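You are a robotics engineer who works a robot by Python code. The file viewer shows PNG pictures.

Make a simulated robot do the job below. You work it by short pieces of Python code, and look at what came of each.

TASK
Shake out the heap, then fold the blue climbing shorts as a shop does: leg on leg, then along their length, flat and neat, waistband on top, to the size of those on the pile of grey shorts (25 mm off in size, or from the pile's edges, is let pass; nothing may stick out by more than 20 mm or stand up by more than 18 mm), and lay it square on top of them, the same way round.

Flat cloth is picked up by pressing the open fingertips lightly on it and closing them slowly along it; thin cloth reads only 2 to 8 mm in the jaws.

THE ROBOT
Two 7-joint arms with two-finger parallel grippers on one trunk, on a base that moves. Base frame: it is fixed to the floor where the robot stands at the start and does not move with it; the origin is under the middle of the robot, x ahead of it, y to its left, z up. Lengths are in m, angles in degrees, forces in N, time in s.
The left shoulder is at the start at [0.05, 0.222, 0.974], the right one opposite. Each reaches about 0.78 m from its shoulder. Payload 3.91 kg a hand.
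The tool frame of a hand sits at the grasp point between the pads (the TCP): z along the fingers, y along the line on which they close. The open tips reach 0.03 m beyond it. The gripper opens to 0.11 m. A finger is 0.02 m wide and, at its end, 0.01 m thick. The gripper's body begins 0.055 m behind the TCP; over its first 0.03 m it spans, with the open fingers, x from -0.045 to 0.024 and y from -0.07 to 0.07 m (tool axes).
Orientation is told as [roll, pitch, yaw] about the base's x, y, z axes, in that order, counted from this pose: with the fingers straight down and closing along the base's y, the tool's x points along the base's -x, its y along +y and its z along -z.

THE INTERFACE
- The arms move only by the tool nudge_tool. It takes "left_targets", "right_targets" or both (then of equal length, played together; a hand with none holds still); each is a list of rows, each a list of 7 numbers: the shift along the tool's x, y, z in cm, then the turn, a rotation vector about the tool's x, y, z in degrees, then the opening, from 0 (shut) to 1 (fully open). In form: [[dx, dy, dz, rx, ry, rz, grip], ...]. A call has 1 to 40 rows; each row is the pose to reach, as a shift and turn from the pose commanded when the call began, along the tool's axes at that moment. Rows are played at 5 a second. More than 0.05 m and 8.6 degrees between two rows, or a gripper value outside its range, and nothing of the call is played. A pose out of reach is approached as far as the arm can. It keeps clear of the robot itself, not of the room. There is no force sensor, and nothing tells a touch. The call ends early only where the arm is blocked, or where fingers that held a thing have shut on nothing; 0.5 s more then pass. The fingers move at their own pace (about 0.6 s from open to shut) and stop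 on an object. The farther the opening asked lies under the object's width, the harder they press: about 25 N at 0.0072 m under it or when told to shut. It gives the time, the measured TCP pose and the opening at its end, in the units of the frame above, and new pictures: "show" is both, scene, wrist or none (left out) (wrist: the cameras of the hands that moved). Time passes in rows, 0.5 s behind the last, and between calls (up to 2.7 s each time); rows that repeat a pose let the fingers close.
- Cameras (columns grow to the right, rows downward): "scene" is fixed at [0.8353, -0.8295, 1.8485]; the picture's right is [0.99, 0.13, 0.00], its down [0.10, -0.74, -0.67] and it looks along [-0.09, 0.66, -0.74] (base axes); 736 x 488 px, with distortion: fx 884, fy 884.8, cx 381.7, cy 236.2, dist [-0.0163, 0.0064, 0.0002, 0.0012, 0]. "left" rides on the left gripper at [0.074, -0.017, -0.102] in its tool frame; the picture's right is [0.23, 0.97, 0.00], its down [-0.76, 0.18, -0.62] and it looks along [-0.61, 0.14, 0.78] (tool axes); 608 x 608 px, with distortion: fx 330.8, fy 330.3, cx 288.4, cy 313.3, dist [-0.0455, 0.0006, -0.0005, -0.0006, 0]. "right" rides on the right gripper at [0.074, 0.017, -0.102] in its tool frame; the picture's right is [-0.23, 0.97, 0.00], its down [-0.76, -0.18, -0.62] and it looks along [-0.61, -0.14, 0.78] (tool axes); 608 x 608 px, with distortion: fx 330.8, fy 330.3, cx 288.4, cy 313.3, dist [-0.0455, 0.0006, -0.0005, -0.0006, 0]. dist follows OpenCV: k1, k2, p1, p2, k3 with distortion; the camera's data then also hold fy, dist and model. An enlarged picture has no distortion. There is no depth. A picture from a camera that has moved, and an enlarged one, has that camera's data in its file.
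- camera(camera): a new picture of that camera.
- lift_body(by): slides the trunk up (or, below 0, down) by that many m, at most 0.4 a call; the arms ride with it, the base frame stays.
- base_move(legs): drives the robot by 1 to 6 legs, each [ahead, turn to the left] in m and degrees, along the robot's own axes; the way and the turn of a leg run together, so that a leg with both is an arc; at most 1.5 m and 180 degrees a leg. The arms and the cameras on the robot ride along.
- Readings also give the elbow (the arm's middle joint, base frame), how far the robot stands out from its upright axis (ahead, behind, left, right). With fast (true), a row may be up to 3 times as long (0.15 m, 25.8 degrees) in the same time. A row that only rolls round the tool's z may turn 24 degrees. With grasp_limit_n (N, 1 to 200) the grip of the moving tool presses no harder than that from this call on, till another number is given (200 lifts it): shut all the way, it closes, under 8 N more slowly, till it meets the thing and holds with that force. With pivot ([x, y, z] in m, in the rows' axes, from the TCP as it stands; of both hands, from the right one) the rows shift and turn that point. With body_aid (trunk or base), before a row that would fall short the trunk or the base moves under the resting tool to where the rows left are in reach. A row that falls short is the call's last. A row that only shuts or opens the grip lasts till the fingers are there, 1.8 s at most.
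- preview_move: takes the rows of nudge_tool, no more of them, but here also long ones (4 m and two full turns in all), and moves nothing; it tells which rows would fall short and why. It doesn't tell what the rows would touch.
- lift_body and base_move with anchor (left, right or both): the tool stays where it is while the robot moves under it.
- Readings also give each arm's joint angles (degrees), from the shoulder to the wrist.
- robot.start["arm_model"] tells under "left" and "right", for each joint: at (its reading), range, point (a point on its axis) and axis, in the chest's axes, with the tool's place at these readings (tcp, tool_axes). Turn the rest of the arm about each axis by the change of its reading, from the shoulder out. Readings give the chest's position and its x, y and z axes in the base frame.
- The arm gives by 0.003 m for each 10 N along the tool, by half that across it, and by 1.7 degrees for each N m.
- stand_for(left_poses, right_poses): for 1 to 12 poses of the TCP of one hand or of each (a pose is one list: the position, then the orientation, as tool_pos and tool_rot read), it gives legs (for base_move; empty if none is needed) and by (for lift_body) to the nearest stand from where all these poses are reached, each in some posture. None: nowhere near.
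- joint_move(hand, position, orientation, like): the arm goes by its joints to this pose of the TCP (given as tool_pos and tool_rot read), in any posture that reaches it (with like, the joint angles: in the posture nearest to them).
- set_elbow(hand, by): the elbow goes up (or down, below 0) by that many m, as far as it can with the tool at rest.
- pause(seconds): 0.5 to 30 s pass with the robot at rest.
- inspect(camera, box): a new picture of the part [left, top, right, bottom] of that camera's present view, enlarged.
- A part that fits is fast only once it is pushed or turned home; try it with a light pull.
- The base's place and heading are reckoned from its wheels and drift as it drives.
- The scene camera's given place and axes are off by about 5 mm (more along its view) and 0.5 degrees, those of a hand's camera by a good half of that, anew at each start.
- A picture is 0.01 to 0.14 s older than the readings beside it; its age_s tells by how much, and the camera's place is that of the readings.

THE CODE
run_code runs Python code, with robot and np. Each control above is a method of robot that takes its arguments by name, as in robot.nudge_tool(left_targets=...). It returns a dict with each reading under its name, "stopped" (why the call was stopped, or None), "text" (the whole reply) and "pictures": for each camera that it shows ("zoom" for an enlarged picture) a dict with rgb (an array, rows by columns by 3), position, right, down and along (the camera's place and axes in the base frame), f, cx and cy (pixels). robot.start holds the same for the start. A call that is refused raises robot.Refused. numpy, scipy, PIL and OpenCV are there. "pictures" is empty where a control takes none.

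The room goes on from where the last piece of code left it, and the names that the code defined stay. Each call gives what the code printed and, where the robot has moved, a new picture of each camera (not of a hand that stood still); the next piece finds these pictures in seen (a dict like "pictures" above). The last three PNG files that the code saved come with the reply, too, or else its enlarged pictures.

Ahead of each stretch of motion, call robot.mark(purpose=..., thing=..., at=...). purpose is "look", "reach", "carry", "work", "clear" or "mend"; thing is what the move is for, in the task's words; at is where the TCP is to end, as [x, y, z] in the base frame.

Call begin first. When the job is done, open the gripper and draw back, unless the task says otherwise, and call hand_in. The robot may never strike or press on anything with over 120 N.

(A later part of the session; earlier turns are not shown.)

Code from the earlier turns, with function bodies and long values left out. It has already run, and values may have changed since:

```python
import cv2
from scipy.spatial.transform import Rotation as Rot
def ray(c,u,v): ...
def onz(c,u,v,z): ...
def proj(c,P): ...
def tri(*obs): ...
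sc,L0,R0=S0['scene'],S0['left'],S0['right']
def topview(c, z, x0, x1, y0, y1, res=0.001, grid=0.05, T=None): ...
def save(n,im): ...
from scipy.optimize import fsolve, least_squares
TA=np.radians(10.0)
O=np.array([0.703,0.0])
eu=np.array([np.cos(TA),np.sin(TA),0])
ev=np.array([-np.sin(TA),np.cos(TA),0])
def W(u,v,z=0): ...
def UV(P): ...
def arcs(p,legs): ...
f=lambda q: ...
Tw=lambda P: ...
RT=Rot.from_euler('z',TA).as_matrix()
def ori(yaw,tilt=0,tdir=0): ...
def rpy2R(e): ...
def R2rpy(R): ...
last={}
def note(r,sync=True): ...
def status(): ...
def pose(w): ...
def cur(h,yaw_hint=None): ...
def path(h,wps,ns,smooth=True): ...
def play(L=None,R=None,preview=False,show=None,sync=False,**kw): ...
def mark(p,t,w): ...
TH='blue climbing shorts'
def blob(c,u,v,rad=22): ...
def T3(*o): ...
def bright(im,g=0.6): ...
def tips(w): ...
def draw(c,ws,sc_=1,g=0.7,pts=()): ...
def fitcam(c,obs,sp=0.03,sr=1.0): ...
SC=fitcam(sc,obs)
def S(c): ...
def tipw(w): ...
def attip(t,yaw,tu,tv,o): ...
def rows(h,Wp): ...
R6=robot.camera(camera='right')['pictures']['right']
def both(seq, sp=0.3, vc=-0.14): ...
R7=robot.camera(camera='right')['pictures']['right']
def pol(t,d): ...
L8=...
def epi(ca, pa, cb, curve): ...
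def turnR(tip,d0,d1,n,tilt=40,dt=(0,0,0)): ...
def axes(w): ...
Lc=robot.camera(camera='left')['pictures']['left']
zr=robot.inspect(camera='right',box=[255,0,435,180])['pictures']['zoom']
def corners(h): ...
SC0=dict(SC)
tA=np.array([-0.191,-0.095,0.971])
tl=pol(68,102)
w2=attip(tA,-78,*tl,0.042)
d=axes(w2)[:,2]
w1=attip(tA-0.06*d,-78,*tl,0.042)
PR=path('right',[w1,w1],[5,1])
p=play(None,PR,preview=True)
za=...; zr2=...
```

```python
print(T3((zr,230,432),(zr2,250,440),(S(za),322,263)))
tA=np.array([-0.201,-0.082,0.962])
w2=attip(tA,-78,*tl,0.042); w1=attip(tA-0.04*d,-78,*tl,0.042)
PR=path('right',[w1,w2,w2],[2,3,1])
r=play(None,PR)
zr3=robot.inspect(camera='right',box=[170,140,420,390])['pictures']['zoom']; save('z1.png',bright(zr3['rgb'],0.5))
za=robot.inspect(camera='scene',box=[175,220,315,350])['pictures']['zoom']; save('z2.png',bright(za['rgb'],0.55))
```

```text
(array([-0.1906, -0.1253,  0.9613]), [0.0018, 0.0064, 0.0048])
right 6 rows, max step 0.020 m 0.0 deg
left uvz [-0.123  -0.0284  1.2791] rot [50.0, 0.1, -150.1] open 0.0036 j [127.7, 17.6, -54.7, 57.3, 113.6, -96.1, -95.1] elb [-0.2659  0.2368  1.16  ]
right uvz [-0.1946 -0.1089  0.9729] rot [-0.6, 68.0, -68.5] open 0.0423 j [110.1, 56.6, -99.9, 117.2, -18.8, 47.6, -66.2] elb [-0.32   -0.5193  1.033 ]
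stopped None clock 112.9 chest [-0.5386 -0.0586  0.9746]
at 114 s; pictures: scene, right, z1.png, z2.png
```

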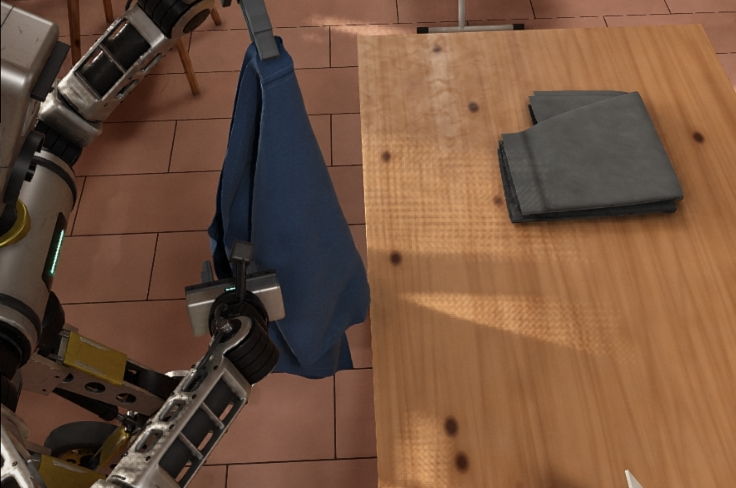

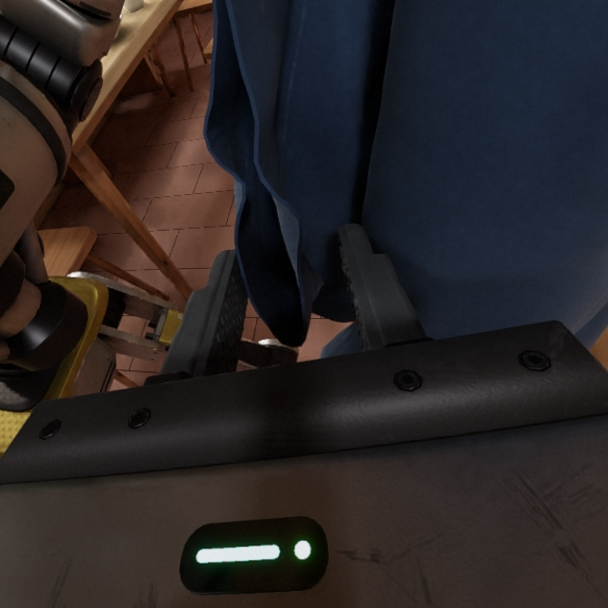

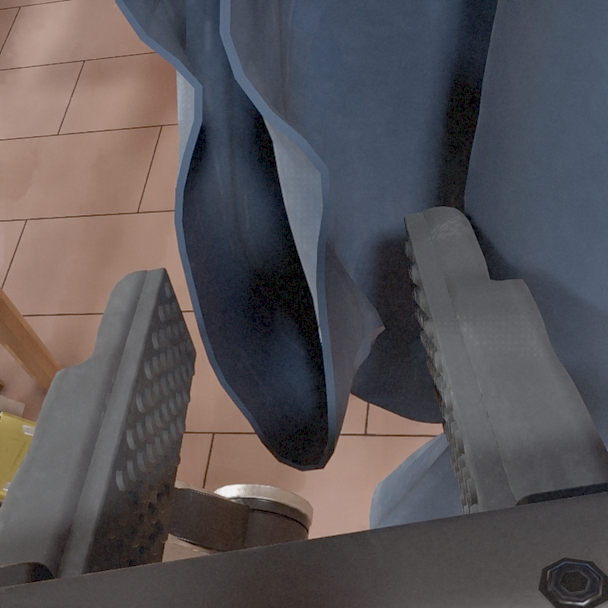

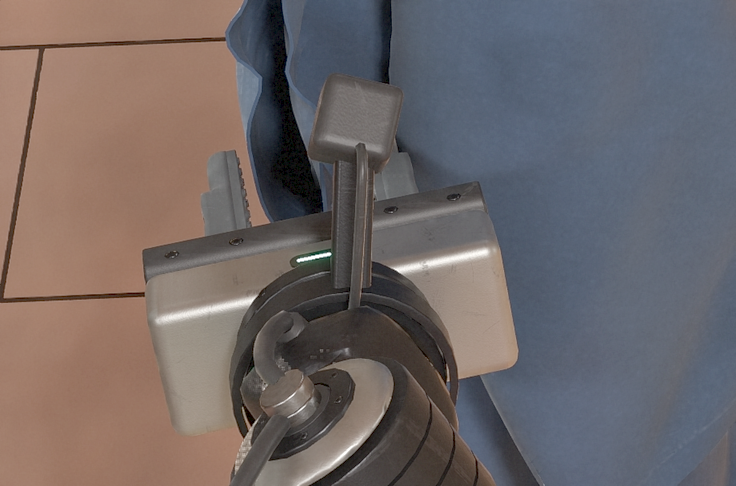

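```python
pR=np.array(last['right_tool_pos']);RR=rpy2R(last['right_tool_rot'])
for a,b,c in [((230,432),(250,440),(305,467)),((282,125),(260,228),(325,172)),((203,103),(186,182),(198,88)),((295,392),(305,372),(380,328))]:
    P,e=tri((zr2,*b),(zr3,*c)); P2,e2=tri((zr,*a),(zr3,*c)); print(UV(P),e,RR.T@(P-pR),RR.T@(P2-pR),e2)
```

```text
[-0.197  -0.1142  0.9544] [0.0022, 0.0022] [-0.0189 -0.0035  0.0026] [-0.021  -0.0014  0.0052] [0.0002, 0.0002]
[-0.1849 -0.0968  1.0067] [0.0014, 0.0014] [ 0.035   0.0118 -0.0036] [0.0334 0.0135 0.0017] [0.0006, 0.0006]
[-0.2081 -0.0721  1.0027] [0.0013, 0.0013] [ 0.0422 -0.0057  0.0248] [ 0.0413 -0.0051  0.0272] [0.0003, 0.0003]
[-0.1885 -0.0738  0.9377] [0.0029, 0.0029] [-0.0202  0.0133  0.0438] [-0.0182  0.0139  0.0415] [0.0022, 0.0022]
at 114 s; pictures: none, as the robot has not moved
```

```python
b=list(w2[:6])
r=play(None,np.array([b+[o] for o in (0.028,0.014,0.0,0.0)]))
if last['right_opening']>0.002:
    mark('work',TH,[-0.14,-0.29,1.15])
    PL=path('left',[[-0.13,-0.01,1.23,-125,*pol(42,-38),0],[-0.14,0.01,1.15,-90,35,0,0]],[7,8])
    PR=path('right',[[-0.17,-0.215,1.05,-84,*pol(42,68),0],[-0.14,-0.285,1.15,-90,35,0,0]],[7,8])
    print(np.round([np.linalg.norm(tipw(a)-tipw(b)) for a,b in zip(PL,PR)],3))
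    p=play(PL,PR,preview=True)
```

```text
right 4 rows, max step 0.000 m 0.0 deg
left uvz [-0.123  -0.0284  1.2792] rot [50.0, 0.1, -150.1] open 0.0036 j [127.7, 17.6, -54.7, 57.3, 113.6, -96.1, -95.1] elb [-0.2659  0.2368  1.16  ]
right uvz [-0.1951 -0.1092  0.9732] rot [0.7, 67.9, -67.4] open 0.0032 j [110.1, 56.7, -99.8, 117.5, -19.1, 47.4, -66.2] elb [-0.3212 -0.5201  1.033 ]
stopped None clock 121.5 chest [-0.5386 -0.0586  0.9746]
[0.3   0.289 0.279 0.271 0.264 0.259 0.255 0.253 0.253 0.255 0.259 0.265
 0.274 0.284 0.295]
left 15 rows, max step 0.012 m 5.3 deg
right 15 rows, max step 0.021 m 5.7 deg
every row is in reach
at 122 s; pictures: scene, right
```

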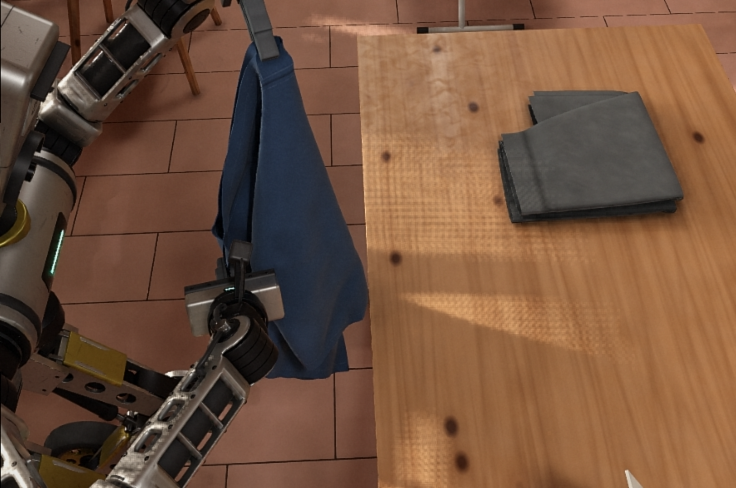

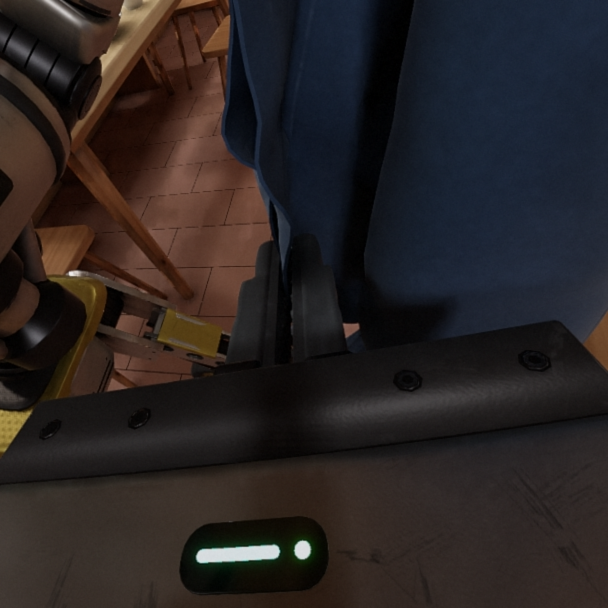

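```python
r=play(PL,PR)
robot.pause(seconds=2)
za=robot.inspect(camera='scene',box=[150,90,420,488])['pictures']['zoom']; save('z1.png',bright(za['rgb'],0.6))
```

```text
left 15 rows, max step 0.012 m 5.3 deg
right 15 rows, max step 0.021 m 5.7 deg
left uvz [-0.1401  0.0102  1.1499] rot [35.1, -0.1, -80.0] open 0.0036 j [138.4, 24.5, -82.5, 92.2, 102.9, -102.4, -19.8] elb [-0.3041  0.2679  1.186 ]
right uvz [-0.1398 -0.2854  1.1495] rot [35.1, 0.1, -80.1] open 0.0032 j [154.0, 48.4, -103.5, 99.6, -69.8, 95.1, -40.2] elb [-0.3943 -0.491   1.164 ]
stopped None clock 126.6 chest [-0.5385 -0.0586  0.975 ]
at 129 s; pictures: scene, right, left, z1.png
```

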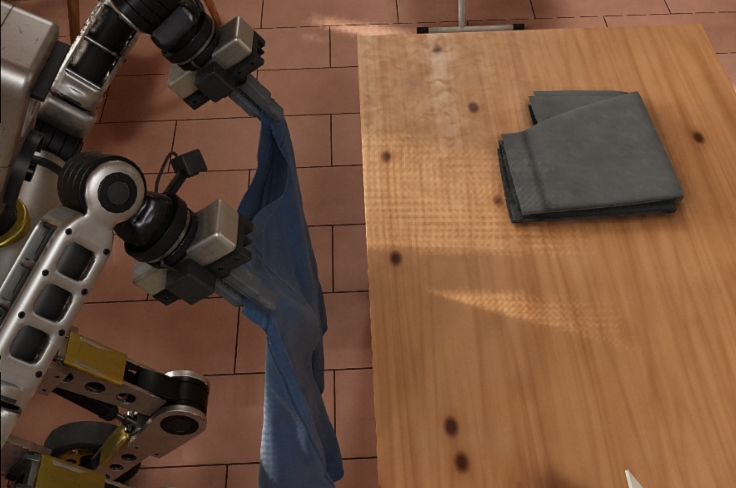

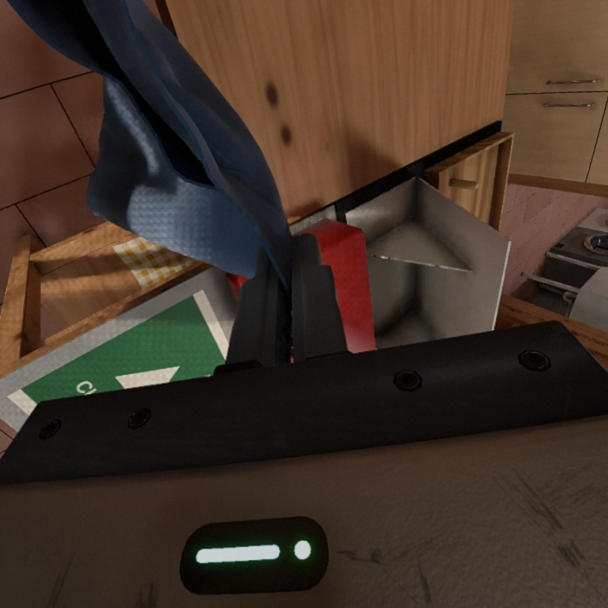

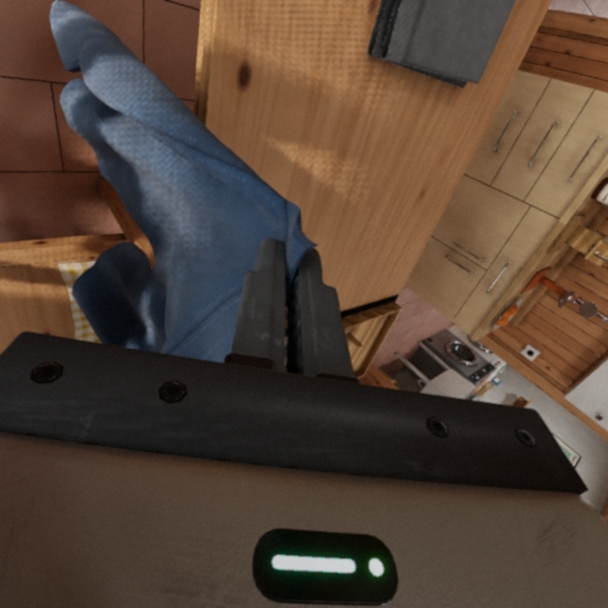

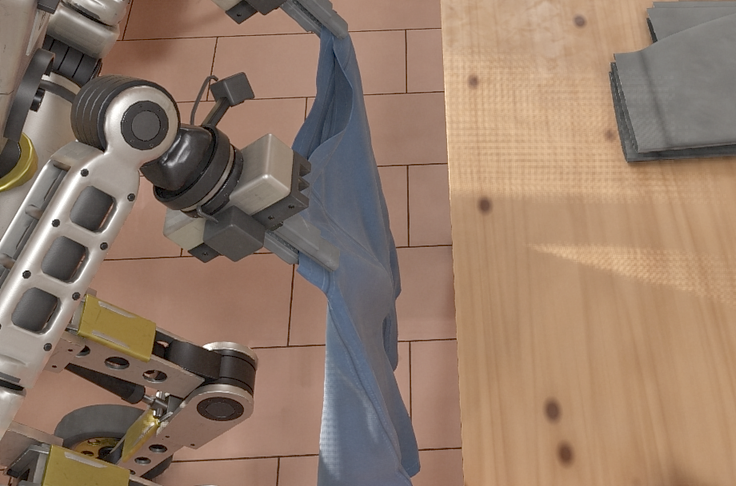

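```python
mark('work',TH,[-0.14,0.016,1.13])
seq=[(-0.135,1.18,40)]*2
for i in range(3): seq+=[(-0.165,1.07,34)]*2+[(-0.125,1.19,42)]*2
seq+=[(-0.14,1.13,36)]*2
PL,PR=both(seq,0.308,-0.1375)
r=play(PL,PR,fast=True)
robot.pause(seconds=3)
za=robot.inspect(camera='scene',box=[150,90,420,488])['pictures']['zoom']; save('z1.png',bright(za['rgb'],0.6))
```

```text
left 16 rows, max step 0.126 m 8.0 deg
right 16 rows, max step 0.126 m 8.0 deg
left uvz [-0.1405  0.0167  1.1302] rot [35.7, -0.1, -80.2] open 0.0036 j [136.8, 27.1, -82.7, 97.7, 101.6, -100.8, -17.5] elb [-0.3009  0.2805  1.176 ]
right uvz [-0.1402 -0.2914  1.1295] rot [36.0, -0.1, -80.1] open 0.0032 j [152.5, 51.8, -103.1, 104.8, -72.4, 93.6, -38.6] elb [-0.3944 -0.5032  1.15  ]
stopped None clock 133.7 chest [-0.5385 -0.0586  0.9751]
at 137 s; pictures: scene, right, left, z1.png
```

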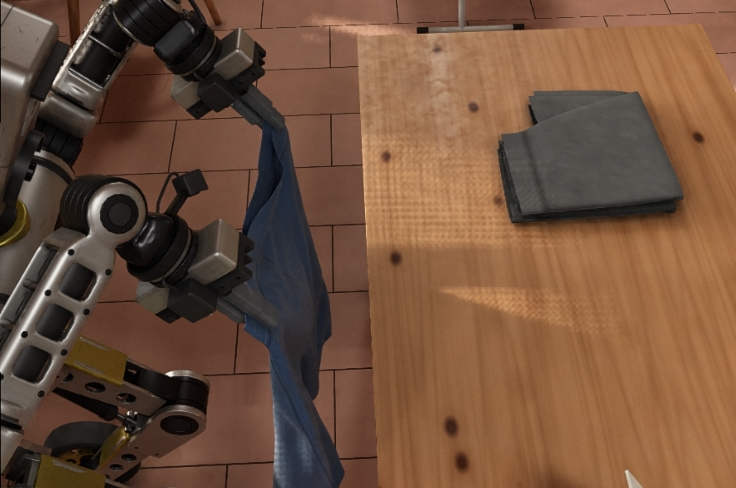

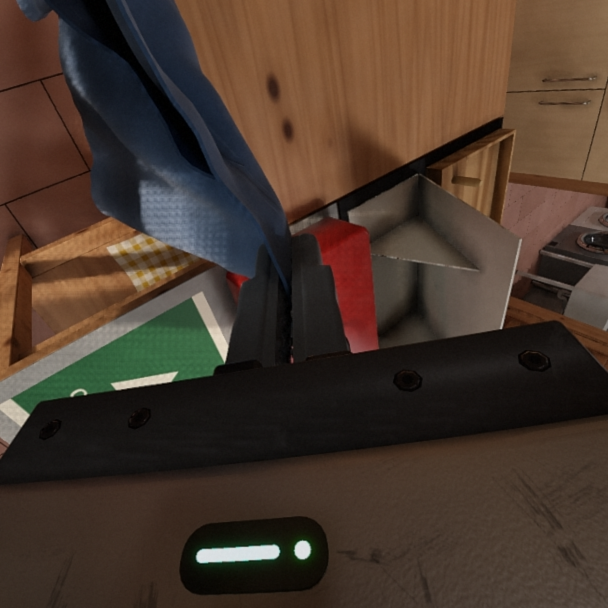

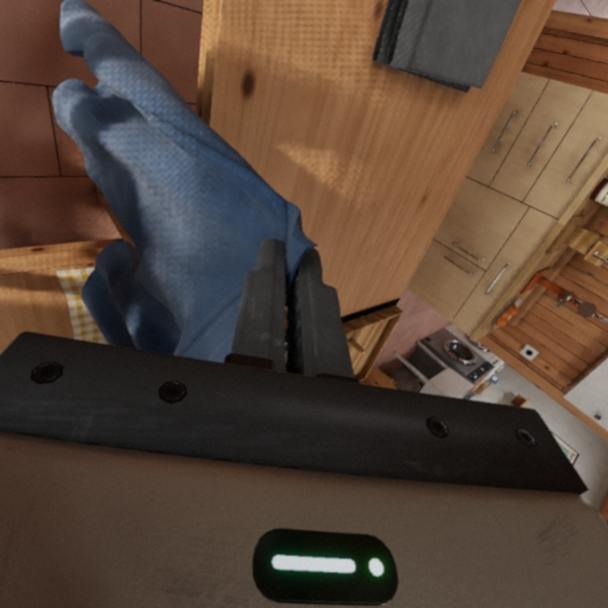

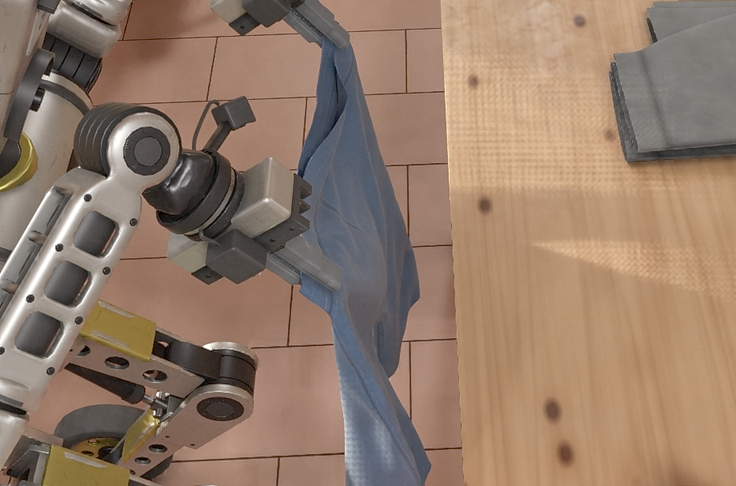

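```python
mark('work',TH,[0.42,-0.015,0.84])
PL=path('left',[[-0.10,0.012,0.95,-90,24,0,0],[-0.04,0.009,0.89,-90,18,0,0],[0.012,0.008,0.88,-90,14,0,0]],[7,4,4])
PR=path('right',[[-0.10,-0.304,0.95,-90,24,0,0],[-0.04,-0.309,0.89,-90,18,0,0],[0.012,-0.311,0.88,-90,14,0,0]],[7,4,4])
p=play(PL,PR,preview=True)
if 'every row is in reach' in p['text']:
    r=play(PL,PR,show='both')
    za=robot.inspect(camera='scene',box=[250,180,520,488])['pictures']['zoom']; save('z1.png',bright(za['rgb'],0.6))
```

```text
left 15 rows, max step 0.032 m 1.8 deg
right 15 rows, max step 0.032 m 1.8 deg
every row is in reach
left 15 rows, max step 0.032 m 1.8 deg
right 15 rows, max step 0.032 m 1.8 deg
left uvz [0.0113 0.0079 0.8803] rot [13.8, 0.2, -80.1] open 0.0036 j [105.6, 18.4, -96.9, 75.3, 93.1, -84.5, -33.1] elb [-0.2081  0.2367  1.05  ]
right uvz [ 0.0114 -0.3105  0.8795] rot [13.9, 0.1, -80.2] open 0.0032 j [118.5, 40.9, -117.2, 83.0, -76.4, 74.2, -52.6] elb [-0.2787 -0.4636  1.079 ]
stopped None clock 141.3 chest [-0.5386 -0.0586  0.9745]
at 142 s; pictures: scene, right, left, z1.png
```

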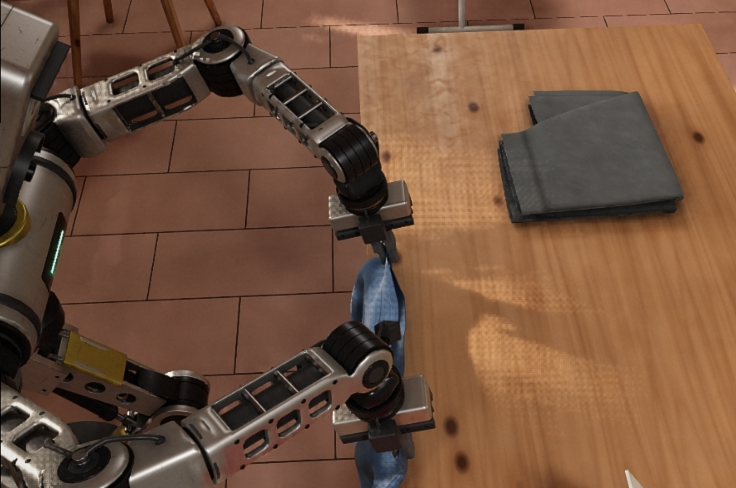

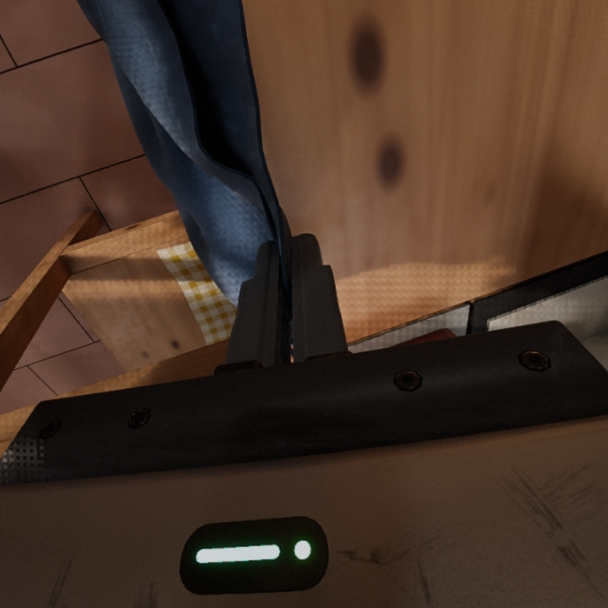

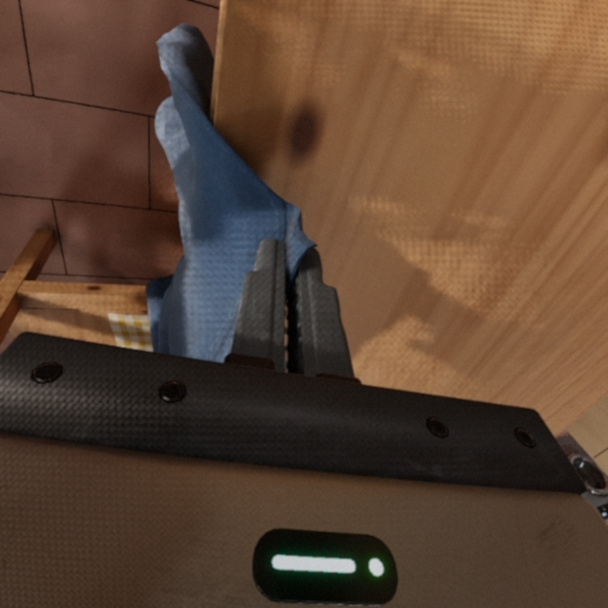

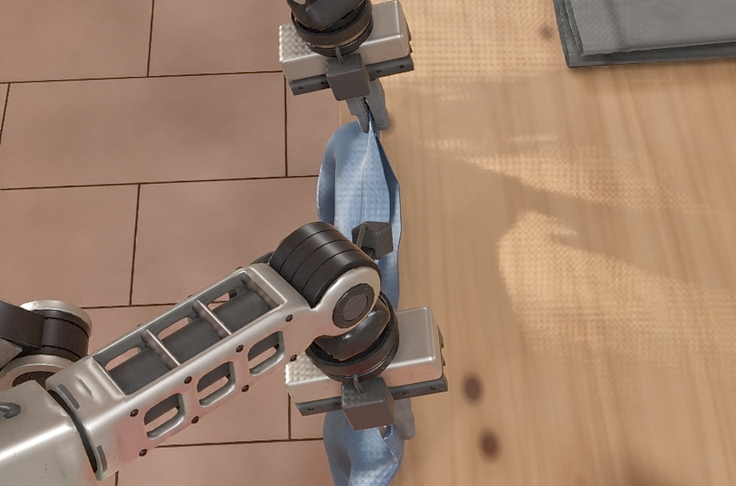

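```python
print('tip',T3((L8,497,380),(Lc,452,127)),T3((L8,497,380),(S(sc),627,470)),T3((R7,486,238),(Lc,452,127)),T3((R7,486,238),(S(sc),627,470)))
print('divider tip',T3((L8,490,338),(R7,451,269)),T3((L8,490,338),(Lc,410,20)))
print('far corner',T3((R7,392,179),(R6,430,187)), T3((R7,486,238),(R6,540,265)))
print('red top',T3((L8,472,248),(Lc,303,41)))
im=np.concatenate([bright(L8['rgb'])[130:450,330:608],bright(Lc['rgb'])[0:320,220:498],bright(R7['rgb'])[100:420,260:538]],1)
save('z1.png',cv2.resize(im,None,fx=1.6,fy=1.6,interpolation=cv2.INTER_CUBIC))
```

```text
tip (array([ 0.1748, -0.5115,  1.1107]), [0.0833, 0.0833]) (array([ 0.2201, -0.4484,  1.062 ]), [0.0036, 0.0036]) (array([ 0.0457, -0.3532,  1.1739]), [0.0369, 0.0369]) (array([ 0.2192, -0.4512,  1.0684]), [0.0027, 0.0027])
divider tip (array([ 0.2477, -0.5394,  1.006 ]), [0.0021, 0.0021]) (array([ 0.2447, -0.5327,  1.0043]), [0.0023, 0.0023])
far corner (array([ 0.3462, -0.4448,  0.8262]), [0.0011, 0.0011]) (array([ 0.2249, -0.4566,  1.0646]), [0.0005, 0.0005])
red top (array([ 0.1337, -0.4339,  0.8892]), [0.0008, 0.0008])
at 142 s; pictures: z1.png
```

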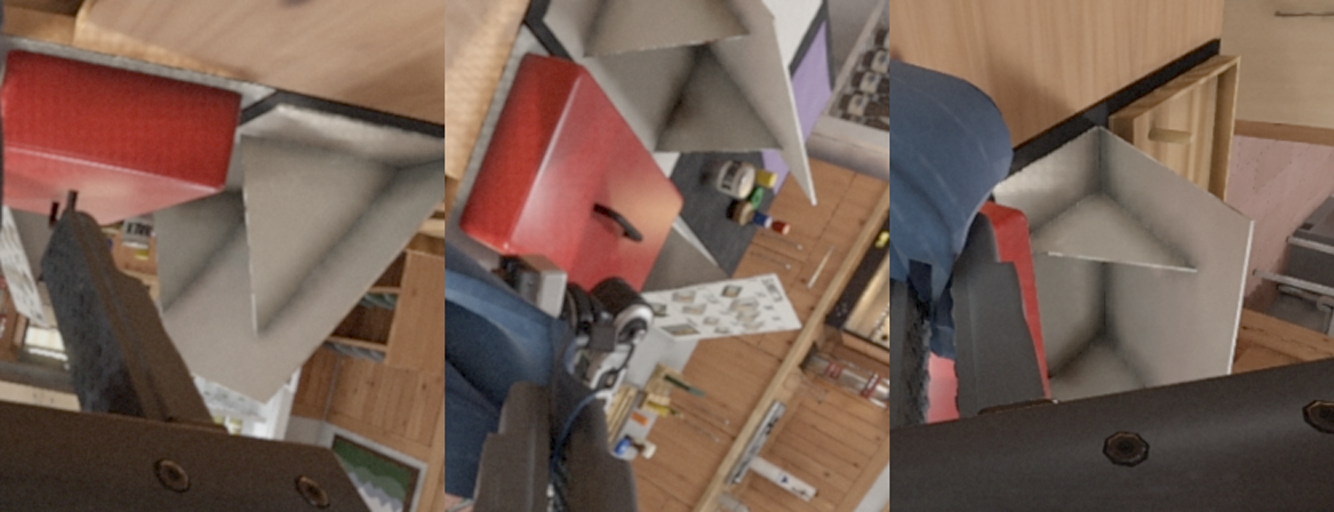

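```python
mark('work',TH,[0.42,-0.32,0.84])
r=robot.set_elbow(hand='right',by=0.07); note(r,sync=False); status()
```

```text
left uvz [0.0111 0.0077 0.8805] rot [13.9, 0.1, -80.1] open 0.0036 j [106.2, 18.4, -97.9, 75.6, 93.8, -83.7, -33.0] elb [-0.209   0.2369  1.053 ]
right uvz [ 0.0119 -0.3106  0.8798] rot [14.0, 0.1, -80.3] open 0.0032 j [134.1, 29.3, -146.6, 82.9, -53.3, 57.9, -60.7] elb [-0.289  -0.4182  1.148 ]
stopped None clock 143.5 chest [-0.5385 -0.0585  0.9753]
at 144 s; pictures: scene
```

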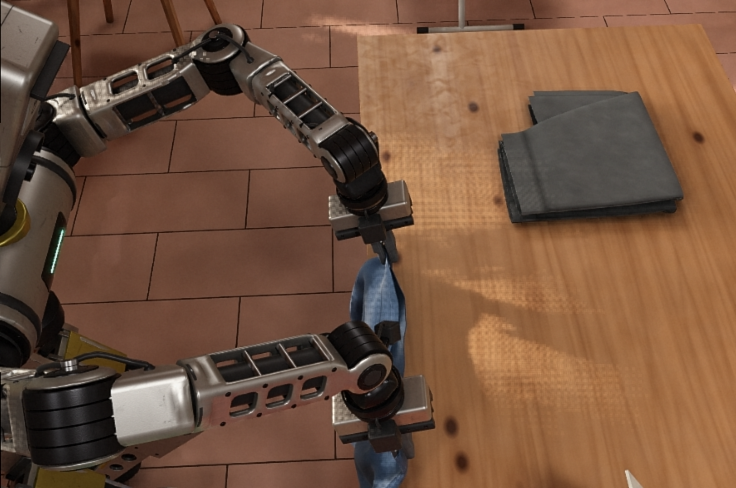

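```python
r=robot.base_move(legs=[[0.36,0]]); note(r); status()
za=robot.inspect(camera='scene',box=[340,170,736,488])['pictures']['zoom']; save('z1.png',bright(za['rgb'],0.7))
```

```text
left uvz [0.3731 0.0076 0.8802] rot [13.9, 0.2, -80.0] open 0.0036 j [106.2, 18.4, -97.9, 75.6, 93.8, -83.7, -33.0] elb [0.1525 0.2371 1.053 ]
right uvz [ 0.3744 -0.3105  0.8797] rot [14.1, 0.1, -80.2] open 0.0032 j [134.0, 29.4, -146.5, 83.0, -53.5, 57.9, -60.6] elb [ 0.0733 -0.4191  1.147 ]
stopped None clock 149.3 chest [-0.1766 -0.059   0.9752]
at 150 s; pictures: scene, right, left, z1.png
```

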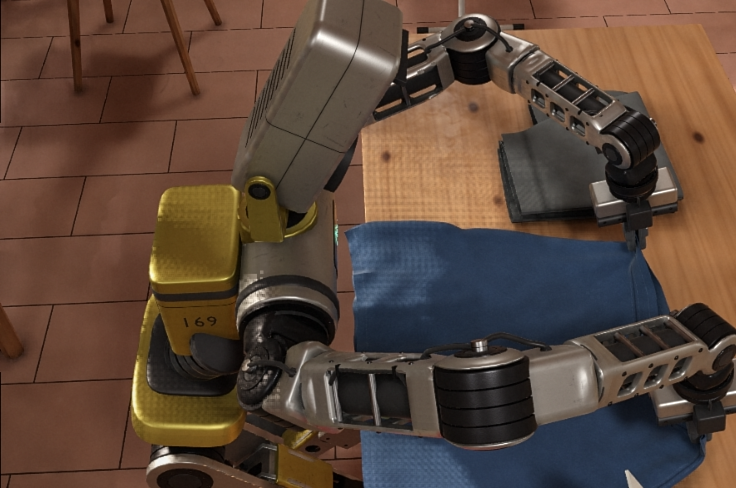

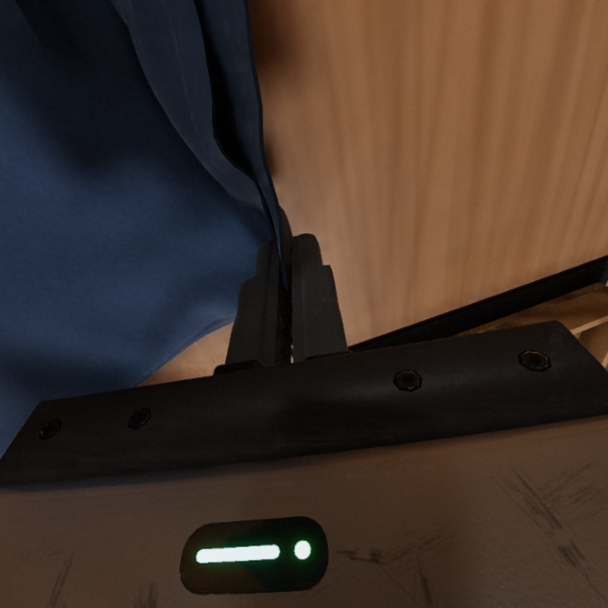

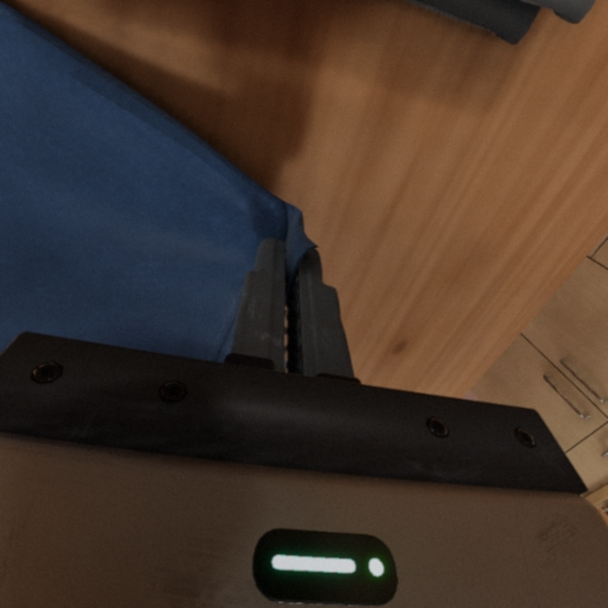

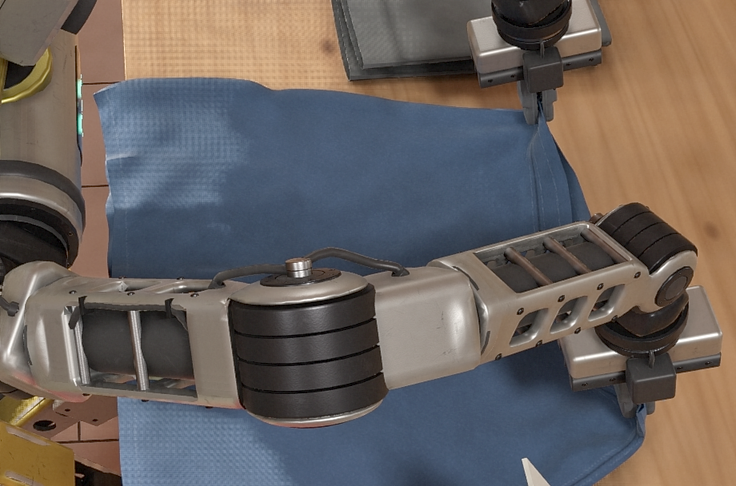

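```python
scn=robot.camera(camera='scene')['pictures']['scene']
zt=robot.inspect(camera='scene',box=[590,200,690,280])['pictures']['zoom']
im=bright(zt['rgb']).copy()
for q in proj(S(zt),corners('left')): cv2.circle(im,(int(q[0]),int(q[1])),3,(255,0,0),-1)
save('z1.png',im)
zt2=robot.inspect(camera='scene',box=[640,400,736,480])['pictures']['zoom']
im=bright(zt2['rgb']).copy()
for q in proj(S(zt2),corners('right')): cv2.circle(im,(int(q[0]),int(q[1])),3,(255,0,0),-1)
save('z2.png',im)
save('top.png',bright(topview(S(scn),0.803,-0.1,0.55,-0.45,0.25,0.0008,T=Tw)))
```

```text
at 150 s; pictures: z1.png, z2.png, top.png
```

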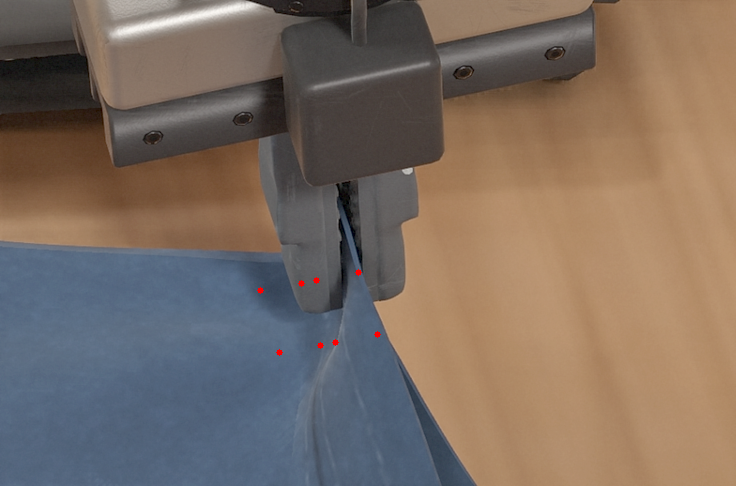

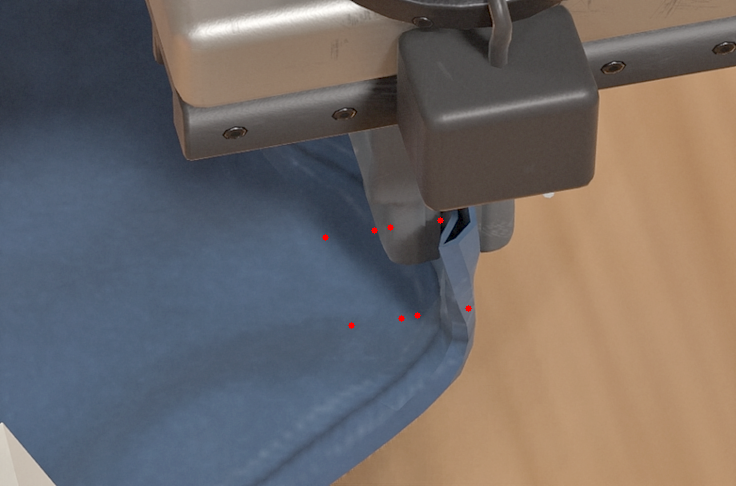

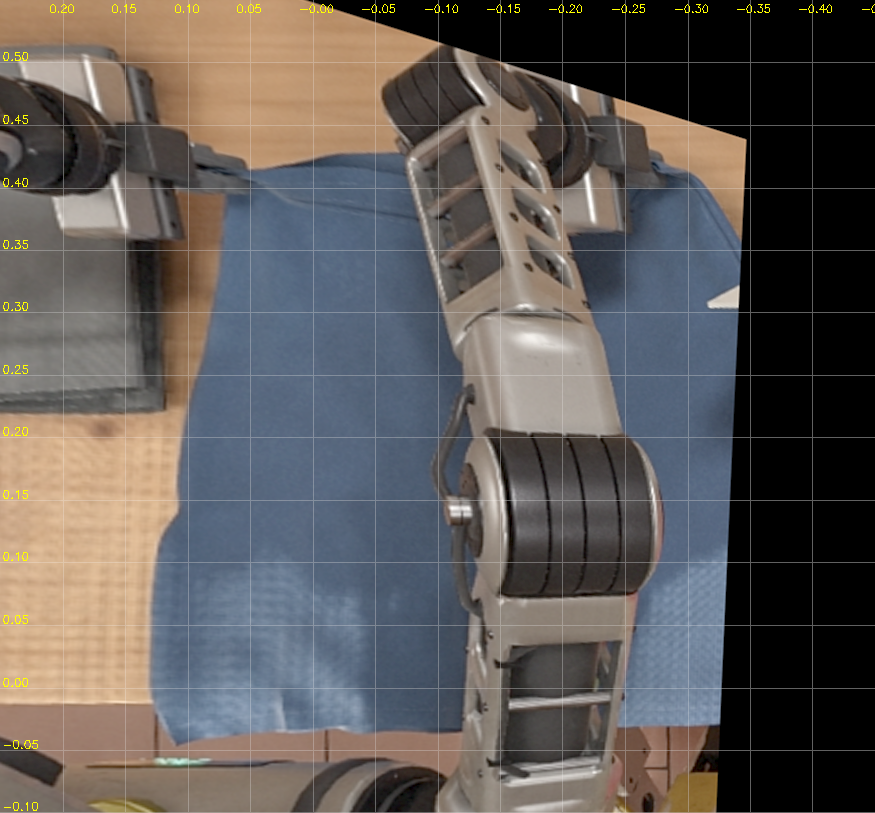

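```python
# scene camera, in the fixed table frame
SCW=dict(position=UV(SC0['position']),**{k:RT.T@SC0[k] for k in('right','down','along')})
def setframe(o,ta):
    global O,TA,eu,ev,RT,SC
    O=np.array(o[:2],float);TA=ta
    eu=np.array([np.cos(TA),np.sin(TA),0]); ev=np.array([-np.sin(TA),np.cos(TA),0]); RT=Rot.from_euler('z',TA).as_matrix()
    SC=dict(position=W(*SCW['position']),**{k:RT@SCW[k] for k in('right','down','along')})
def toolpt(h,q): return np.array(last[h+'_tool_pos'])+rpy2R(last[h+'_tool_rot'])@np.array(q)
def register(scene_obs=(),wrist_obs=(),sa=1.0):
    # scene_obs: (scene picture, point in odometry frame, pixel); wrist_obs: (hand picture, uvz, pixel)
    o0,t0=O.copy(),TA; c0=np.array(last['chest position'])[:2]
    def ap(x):
        a=x[2]; Rm=np.array([[np.cos(a),-np.sin(a)],[np.sin(a),np.cos(a)]])
        setframe(c0+Rm@(o0-c0)+x[:2],t0+a)
    def res(x):
        ap(x); e=[]
        for c,P,px in scene_obs:
            c=S(c); e+=list((proj(c,P)[0]-px)/c['f']*np.linalg.norm(P-c['position'])/0.002)
        for c,Q,px in wrist_obs:
            P=W(*Q); e+=list((proj(c,P)[0]-px)/c['f']*np.linalg.norm(P-c['position'])/0.002)
        return np.r_[e,np.degrees(x[2])/sa]
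    s=least_squares(res,np.zeros(3),x_scale=0.01); e=res(s.x); print('shift',s.x[:2],'deg',np.degrees(s.x[2]),'res mm',np.round(2*e[:-1],1))
setframe([0.703,0],np.radians(10))
register([(zt,toolpt('left',[-0.01,0,0.029]),(353,305)),(zt2,toolpt('right',[-0.01,0,0.029]),(452,257))])
status()
Lc=robot.camera(camera='left')['pictures']['left']; Rc=robot.camera(camera='right')['pictures']['right']
print(UV(onz(Lc,517,44,0.803)),UV(onz(S(sc),676,212,0.803)))
print('table right edge',UV(onz(Rc,360,345,0.8)),UV(onz(Rc,606,258,0.8)))
print('shorts right edge',[UV(onz(Rc,*p,0.803)) for p in [(235,318),(185,348),(135,385)]])
save('top.png',bright(topview(S(scn),0.803,-0.1,0.55,-0.45,0.25,0.0008,T=Tw)))
```

```text
shift [-0.0005 -0.0075] deg -0.4791168349919178 res mm [ 0.3 -0.6 -0.3  0.5]
left uvz [0.3742 0.0196 0.8802] rot [13.9, 0.2, -80.0] open 0.0036 j [106.2, 18.4, -97.9, 75.6, 93.8, -83.7, -33.0] elb [0.1517 0.2472 1.053 ]
right uvz [ 0.3782 -0.2986  0.8797] rot [14.1, 0.1, -80.2] open 0.0032 j [134.0, 29.4, -146.5, 83.0, -53.5, 57.9, -60.6] elb [ 0.0781 -0.4096  1.147 ]
stopped None clock 149.3 chest [-0.1749 -0.0517  0.9752]
[0.4895 0.1277 0.803 ] [0.4834 0.129  0.803 ]
table right edge [ 0.4307 -0.4189  0.8   ] [ 0.6686 -0.4208  0.8   ]
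shorts right edge [array([ 0.3472, -0.3521,  0.803 ]), array([ 0.3081, -0.3625,  0.803 ]), array([ 0.2637, -0.3794,  0.803 ])]
at 150 s; pictures: top.png
```

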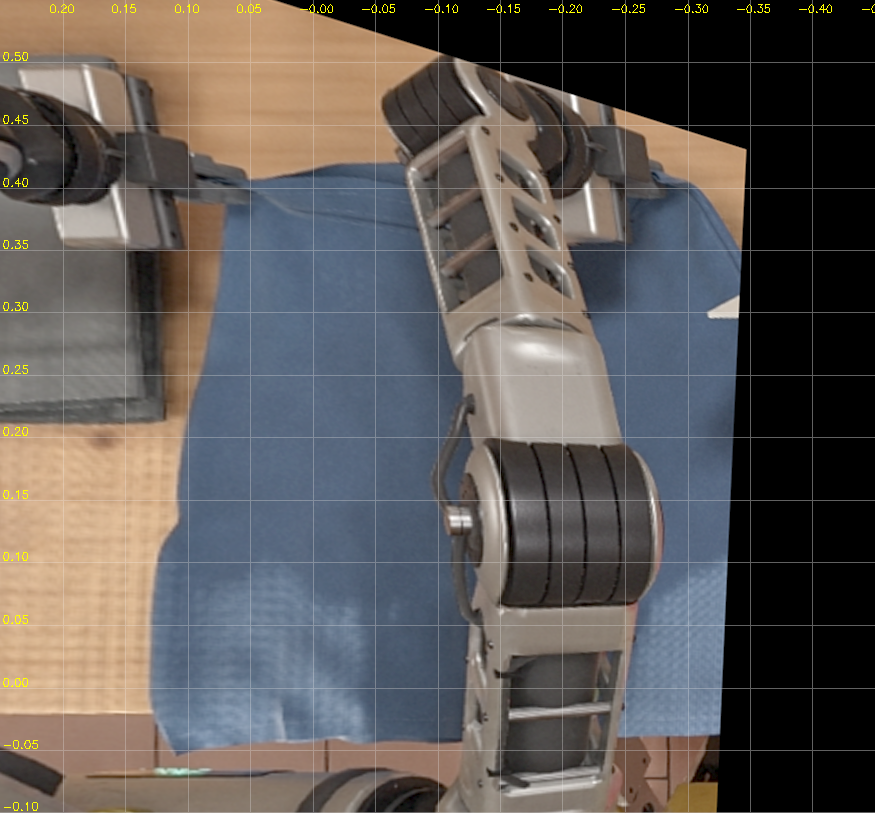

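```python
print(cur('left'),cur('right'))
A=lambda u,v,z,yaw,tu,tv,o: attip(np.array([u,v,z]),yaw,tu,tv,o)
PL=path('left',[A(0.402,0.022,0.810,-90,4,0,0),A(0.403,0.022,0.810,-90,4,0,0.02),A(0.435,0.022,0.815,-90,7,0,0.03),A(0.44,0.06,0.87,-90,9,0,0.05),A(0.40,0.20,0.91,-90,6,-12,0.055)],[4,2,3,3,5])
PR=path('right',[A(0.405,-0.298,0.812,-90,4,0,0),A(0.405,-0.298,0.812,-90,4,0,0)],[4,13])
p=play(PL,PR,preview=True)
if 'every row is in reach' in p['text']:
    mark('work',TH,PR[-1])
    r=play(PL[:4],PR[:4])
    mark('clear',TH,PL[-1])
    r=play(PL[4:],None,show='both')
```

```text
[  0.3742   0.0196   0.8802 -89.5453  13.8979   0.3123   0.    ] [  0.3782  -0.2986   0.8797 -89.7333  14.0994   0.1667   0.    ]
left 17 rows, max step 0.040 m 3.9 deg
right 17 rows, max step 0.015 m 3.3 deg
every row is in reach
left 4 rows, max step 0.018 m 3.9 deg
right 4 rows, max step 0.015 m 3.3 deg
left uvz [0.4003 0.0216 0.8411] rot [3.8, 0.1, -80.4] open 0.0036 j [100.0, 10.5, -98.1, 55.2, 98.9, -87.9, -46.1] elb [0.1661 0.2063 1.024 ]
right uvz [ 0.4031 -0.2981  0.8427] rot [4.2, 0.0, -80.2] open 0.0032 j [117.3, 27.3, -133.1, 64.4, -56.3, 72.7, -66.2] elb [ 0.1239 -0.396   1.088 ]
stopped None clock 151.0 chest [-0.1748 -0.0517  0.9754]
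left 13 rows, max step 0.040 m 3.9 deg
left uvz [0.3974 0.206  0.9391] rot [6.1, -12.1, -81.1] open 0.0536 j [106.2, 36.8, -89.5, 58.8, 104.9, -95.1, -65.8] elb [0.1147 0.3345 1.045 ]
right uvz [ 0.4033 -0.2982  0.8425] rot [4.2, 0.0, -80.2] open 0.0032 j [117.4, 27.4, -133.2, 64.5, -56.3, 72.7, -66.1] elb [ 0.1238 -0.397   1.088 ]
stopped None clock 154.2 chest [-0.1745 -0.0518  0.9753]
at 154 s; pictures: scene, right, left
```

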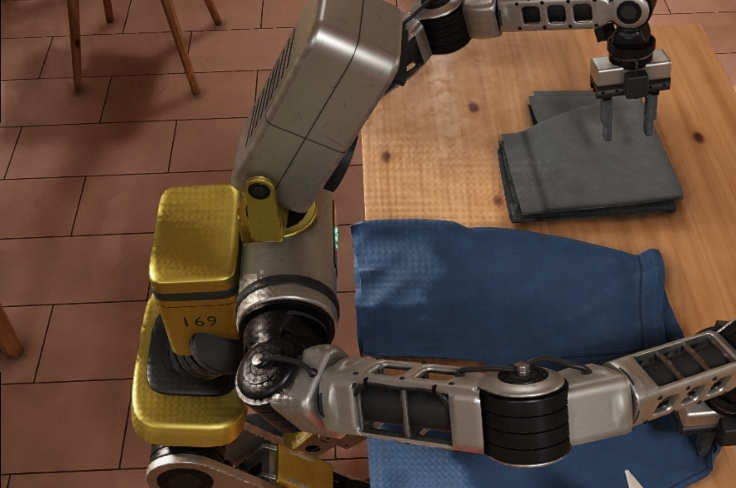

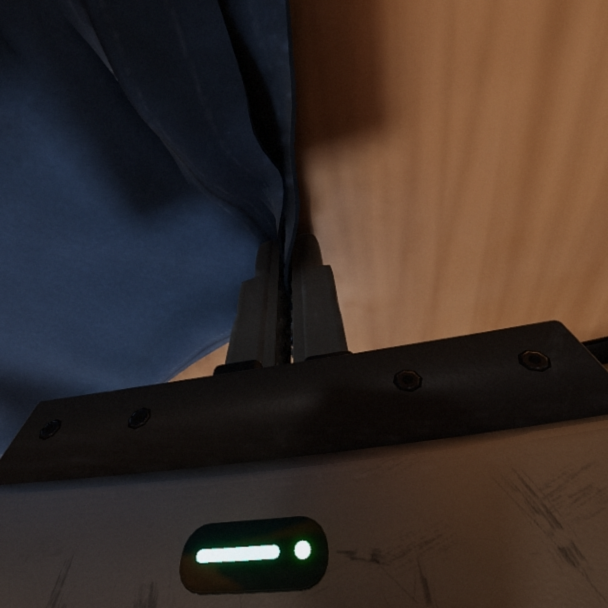

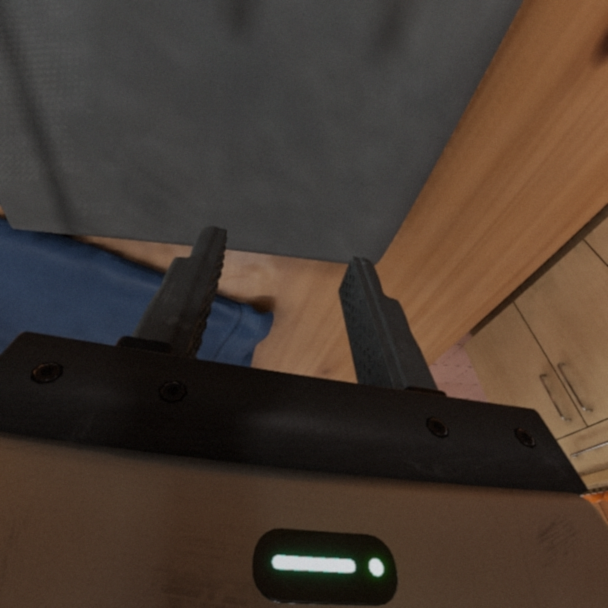

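```python
zs=robot.inspect(camera='scene',box=[340,200,736,488])['pictures']['zoom']
save('top.png',bright(topview(S(zs),0.803,-0.1,0.52,-0.38,0.2,0.0007,T=Tw)))
zb=robot.inspect(camera='scene',box=[600,230,720,370])['pictures']['zoom']; save('z1.png',bright(zb['rgb'],0.6))
Lc=seen['left']; print(UV(onz(Lc,272,314,0.806)))
```

```text
[0.4293 0.0308 0.806 ]
at 154 s; pictures: top.png, z1.png
```

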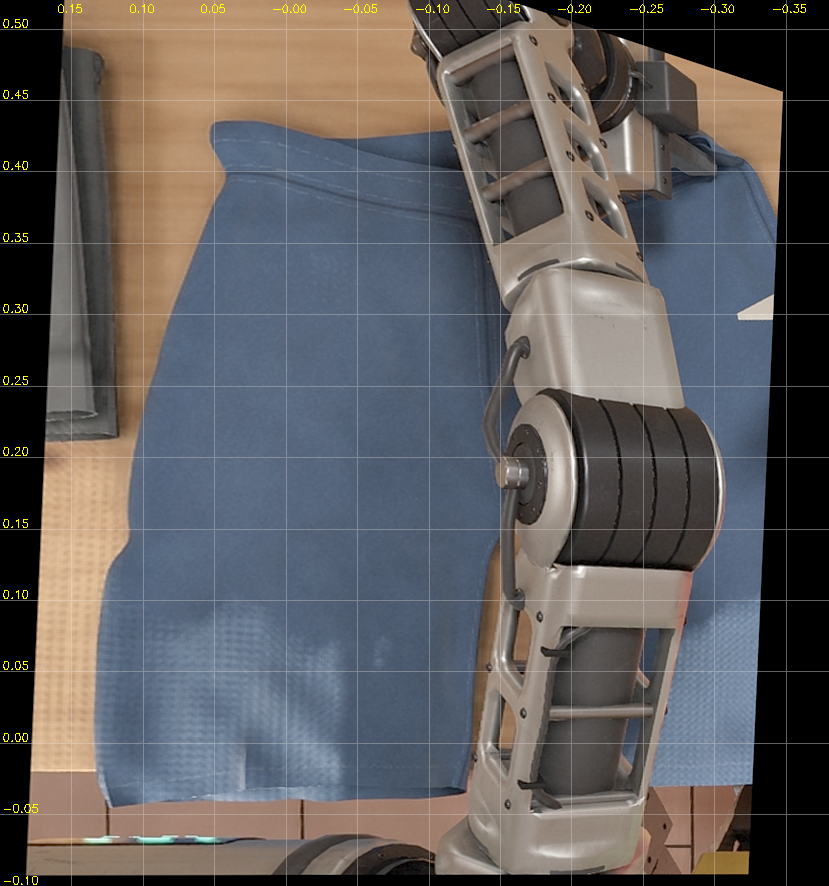

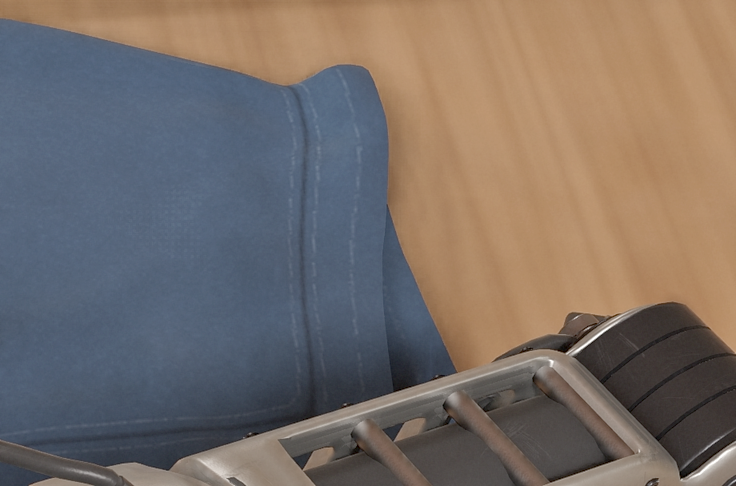

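```python
t0=tipw(cur('right')); print(t0)
n=23; PR=[]
for i in range(1,n+1):
    s=i/n; e=(1-np.cos(np.pi*s))/2*0.5+0.5*s; a=np.pi*e
    v=-0.139-0.158*np.cos(a); z=0.812+0.008*s+0.135*np.sin(a); u=0.405-0.012*np.sin(a)-0.002*s
    PR.append(A(u,v,z,-90-180*s,4+7*s,9*s,0))
PR=np.array(PR+[PR[-1]])
p=play(None,PR,preview=True)
```

```text
[ 0.405 -0.298  0.812]
right 24 rows, max step 0.027 m 7.9 deg
every row is in reach
at 154 s; pictures: scene
```

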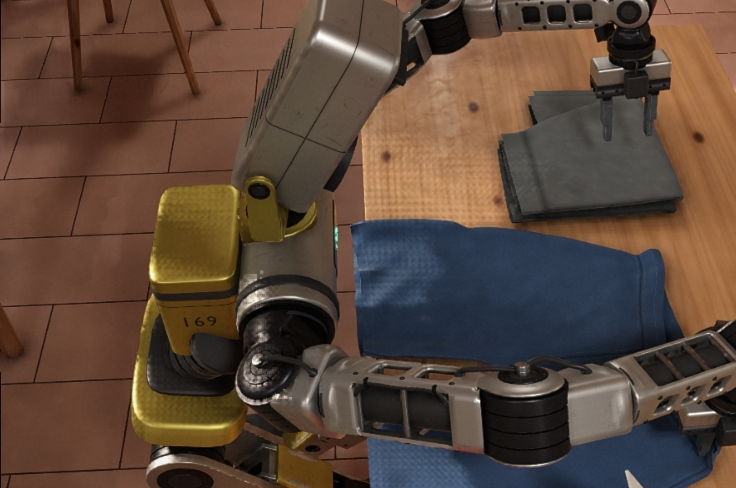

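```python
mark('work',TH,PR[-1])
print([np.round(tipw(w),3) for w in PR[-5:]])
r=play(None,PR[:22],show='both')
zs=robot.inspect(camera='scene',box=[340,170,736,488])['pictures']['zoom']; save('z1.png',bright(zs['rgb'],0.7))
Lc=robot.camera(camera='left')['pictures']['left']; save('z2.png',bright(Lc['rgb'],0.6))
```

```text
[array([0.4  , 0.013, 0.855]), array([0.401, 0.017, 0.842]), array([0.402, 0.019, 0.83 ]), array([0.403, 0.019, 0.82 ]), array([0.403, 0.019, 0.82 ])]
right 22 rows, max step 0.027 m 7.9 deg
left uvz [0.3972 0.2061 0.9394] rot [6.1, -12.0, -81.0] open 0.0536 j [106.3, 36.8, -89.6, 58.8, 104.8, -95.1, -65.7] elb [0.1145 0.3336 1.046 ]
right uvz [0.3966 0.0142 0.8596] rot [-12.0, -6.8, 108.0] open 0.0032 j [112.1, -9.3, -123.7, 46.2, -50.2, 67.7, 128.4] elb [ 0.1504 -0.2078  1.074 ]
stopped None clock 159.1 chest [-0.1746 -0.0517  0.9753]
at 159 s; pictures: scene, right, z1.png, z2.png
```

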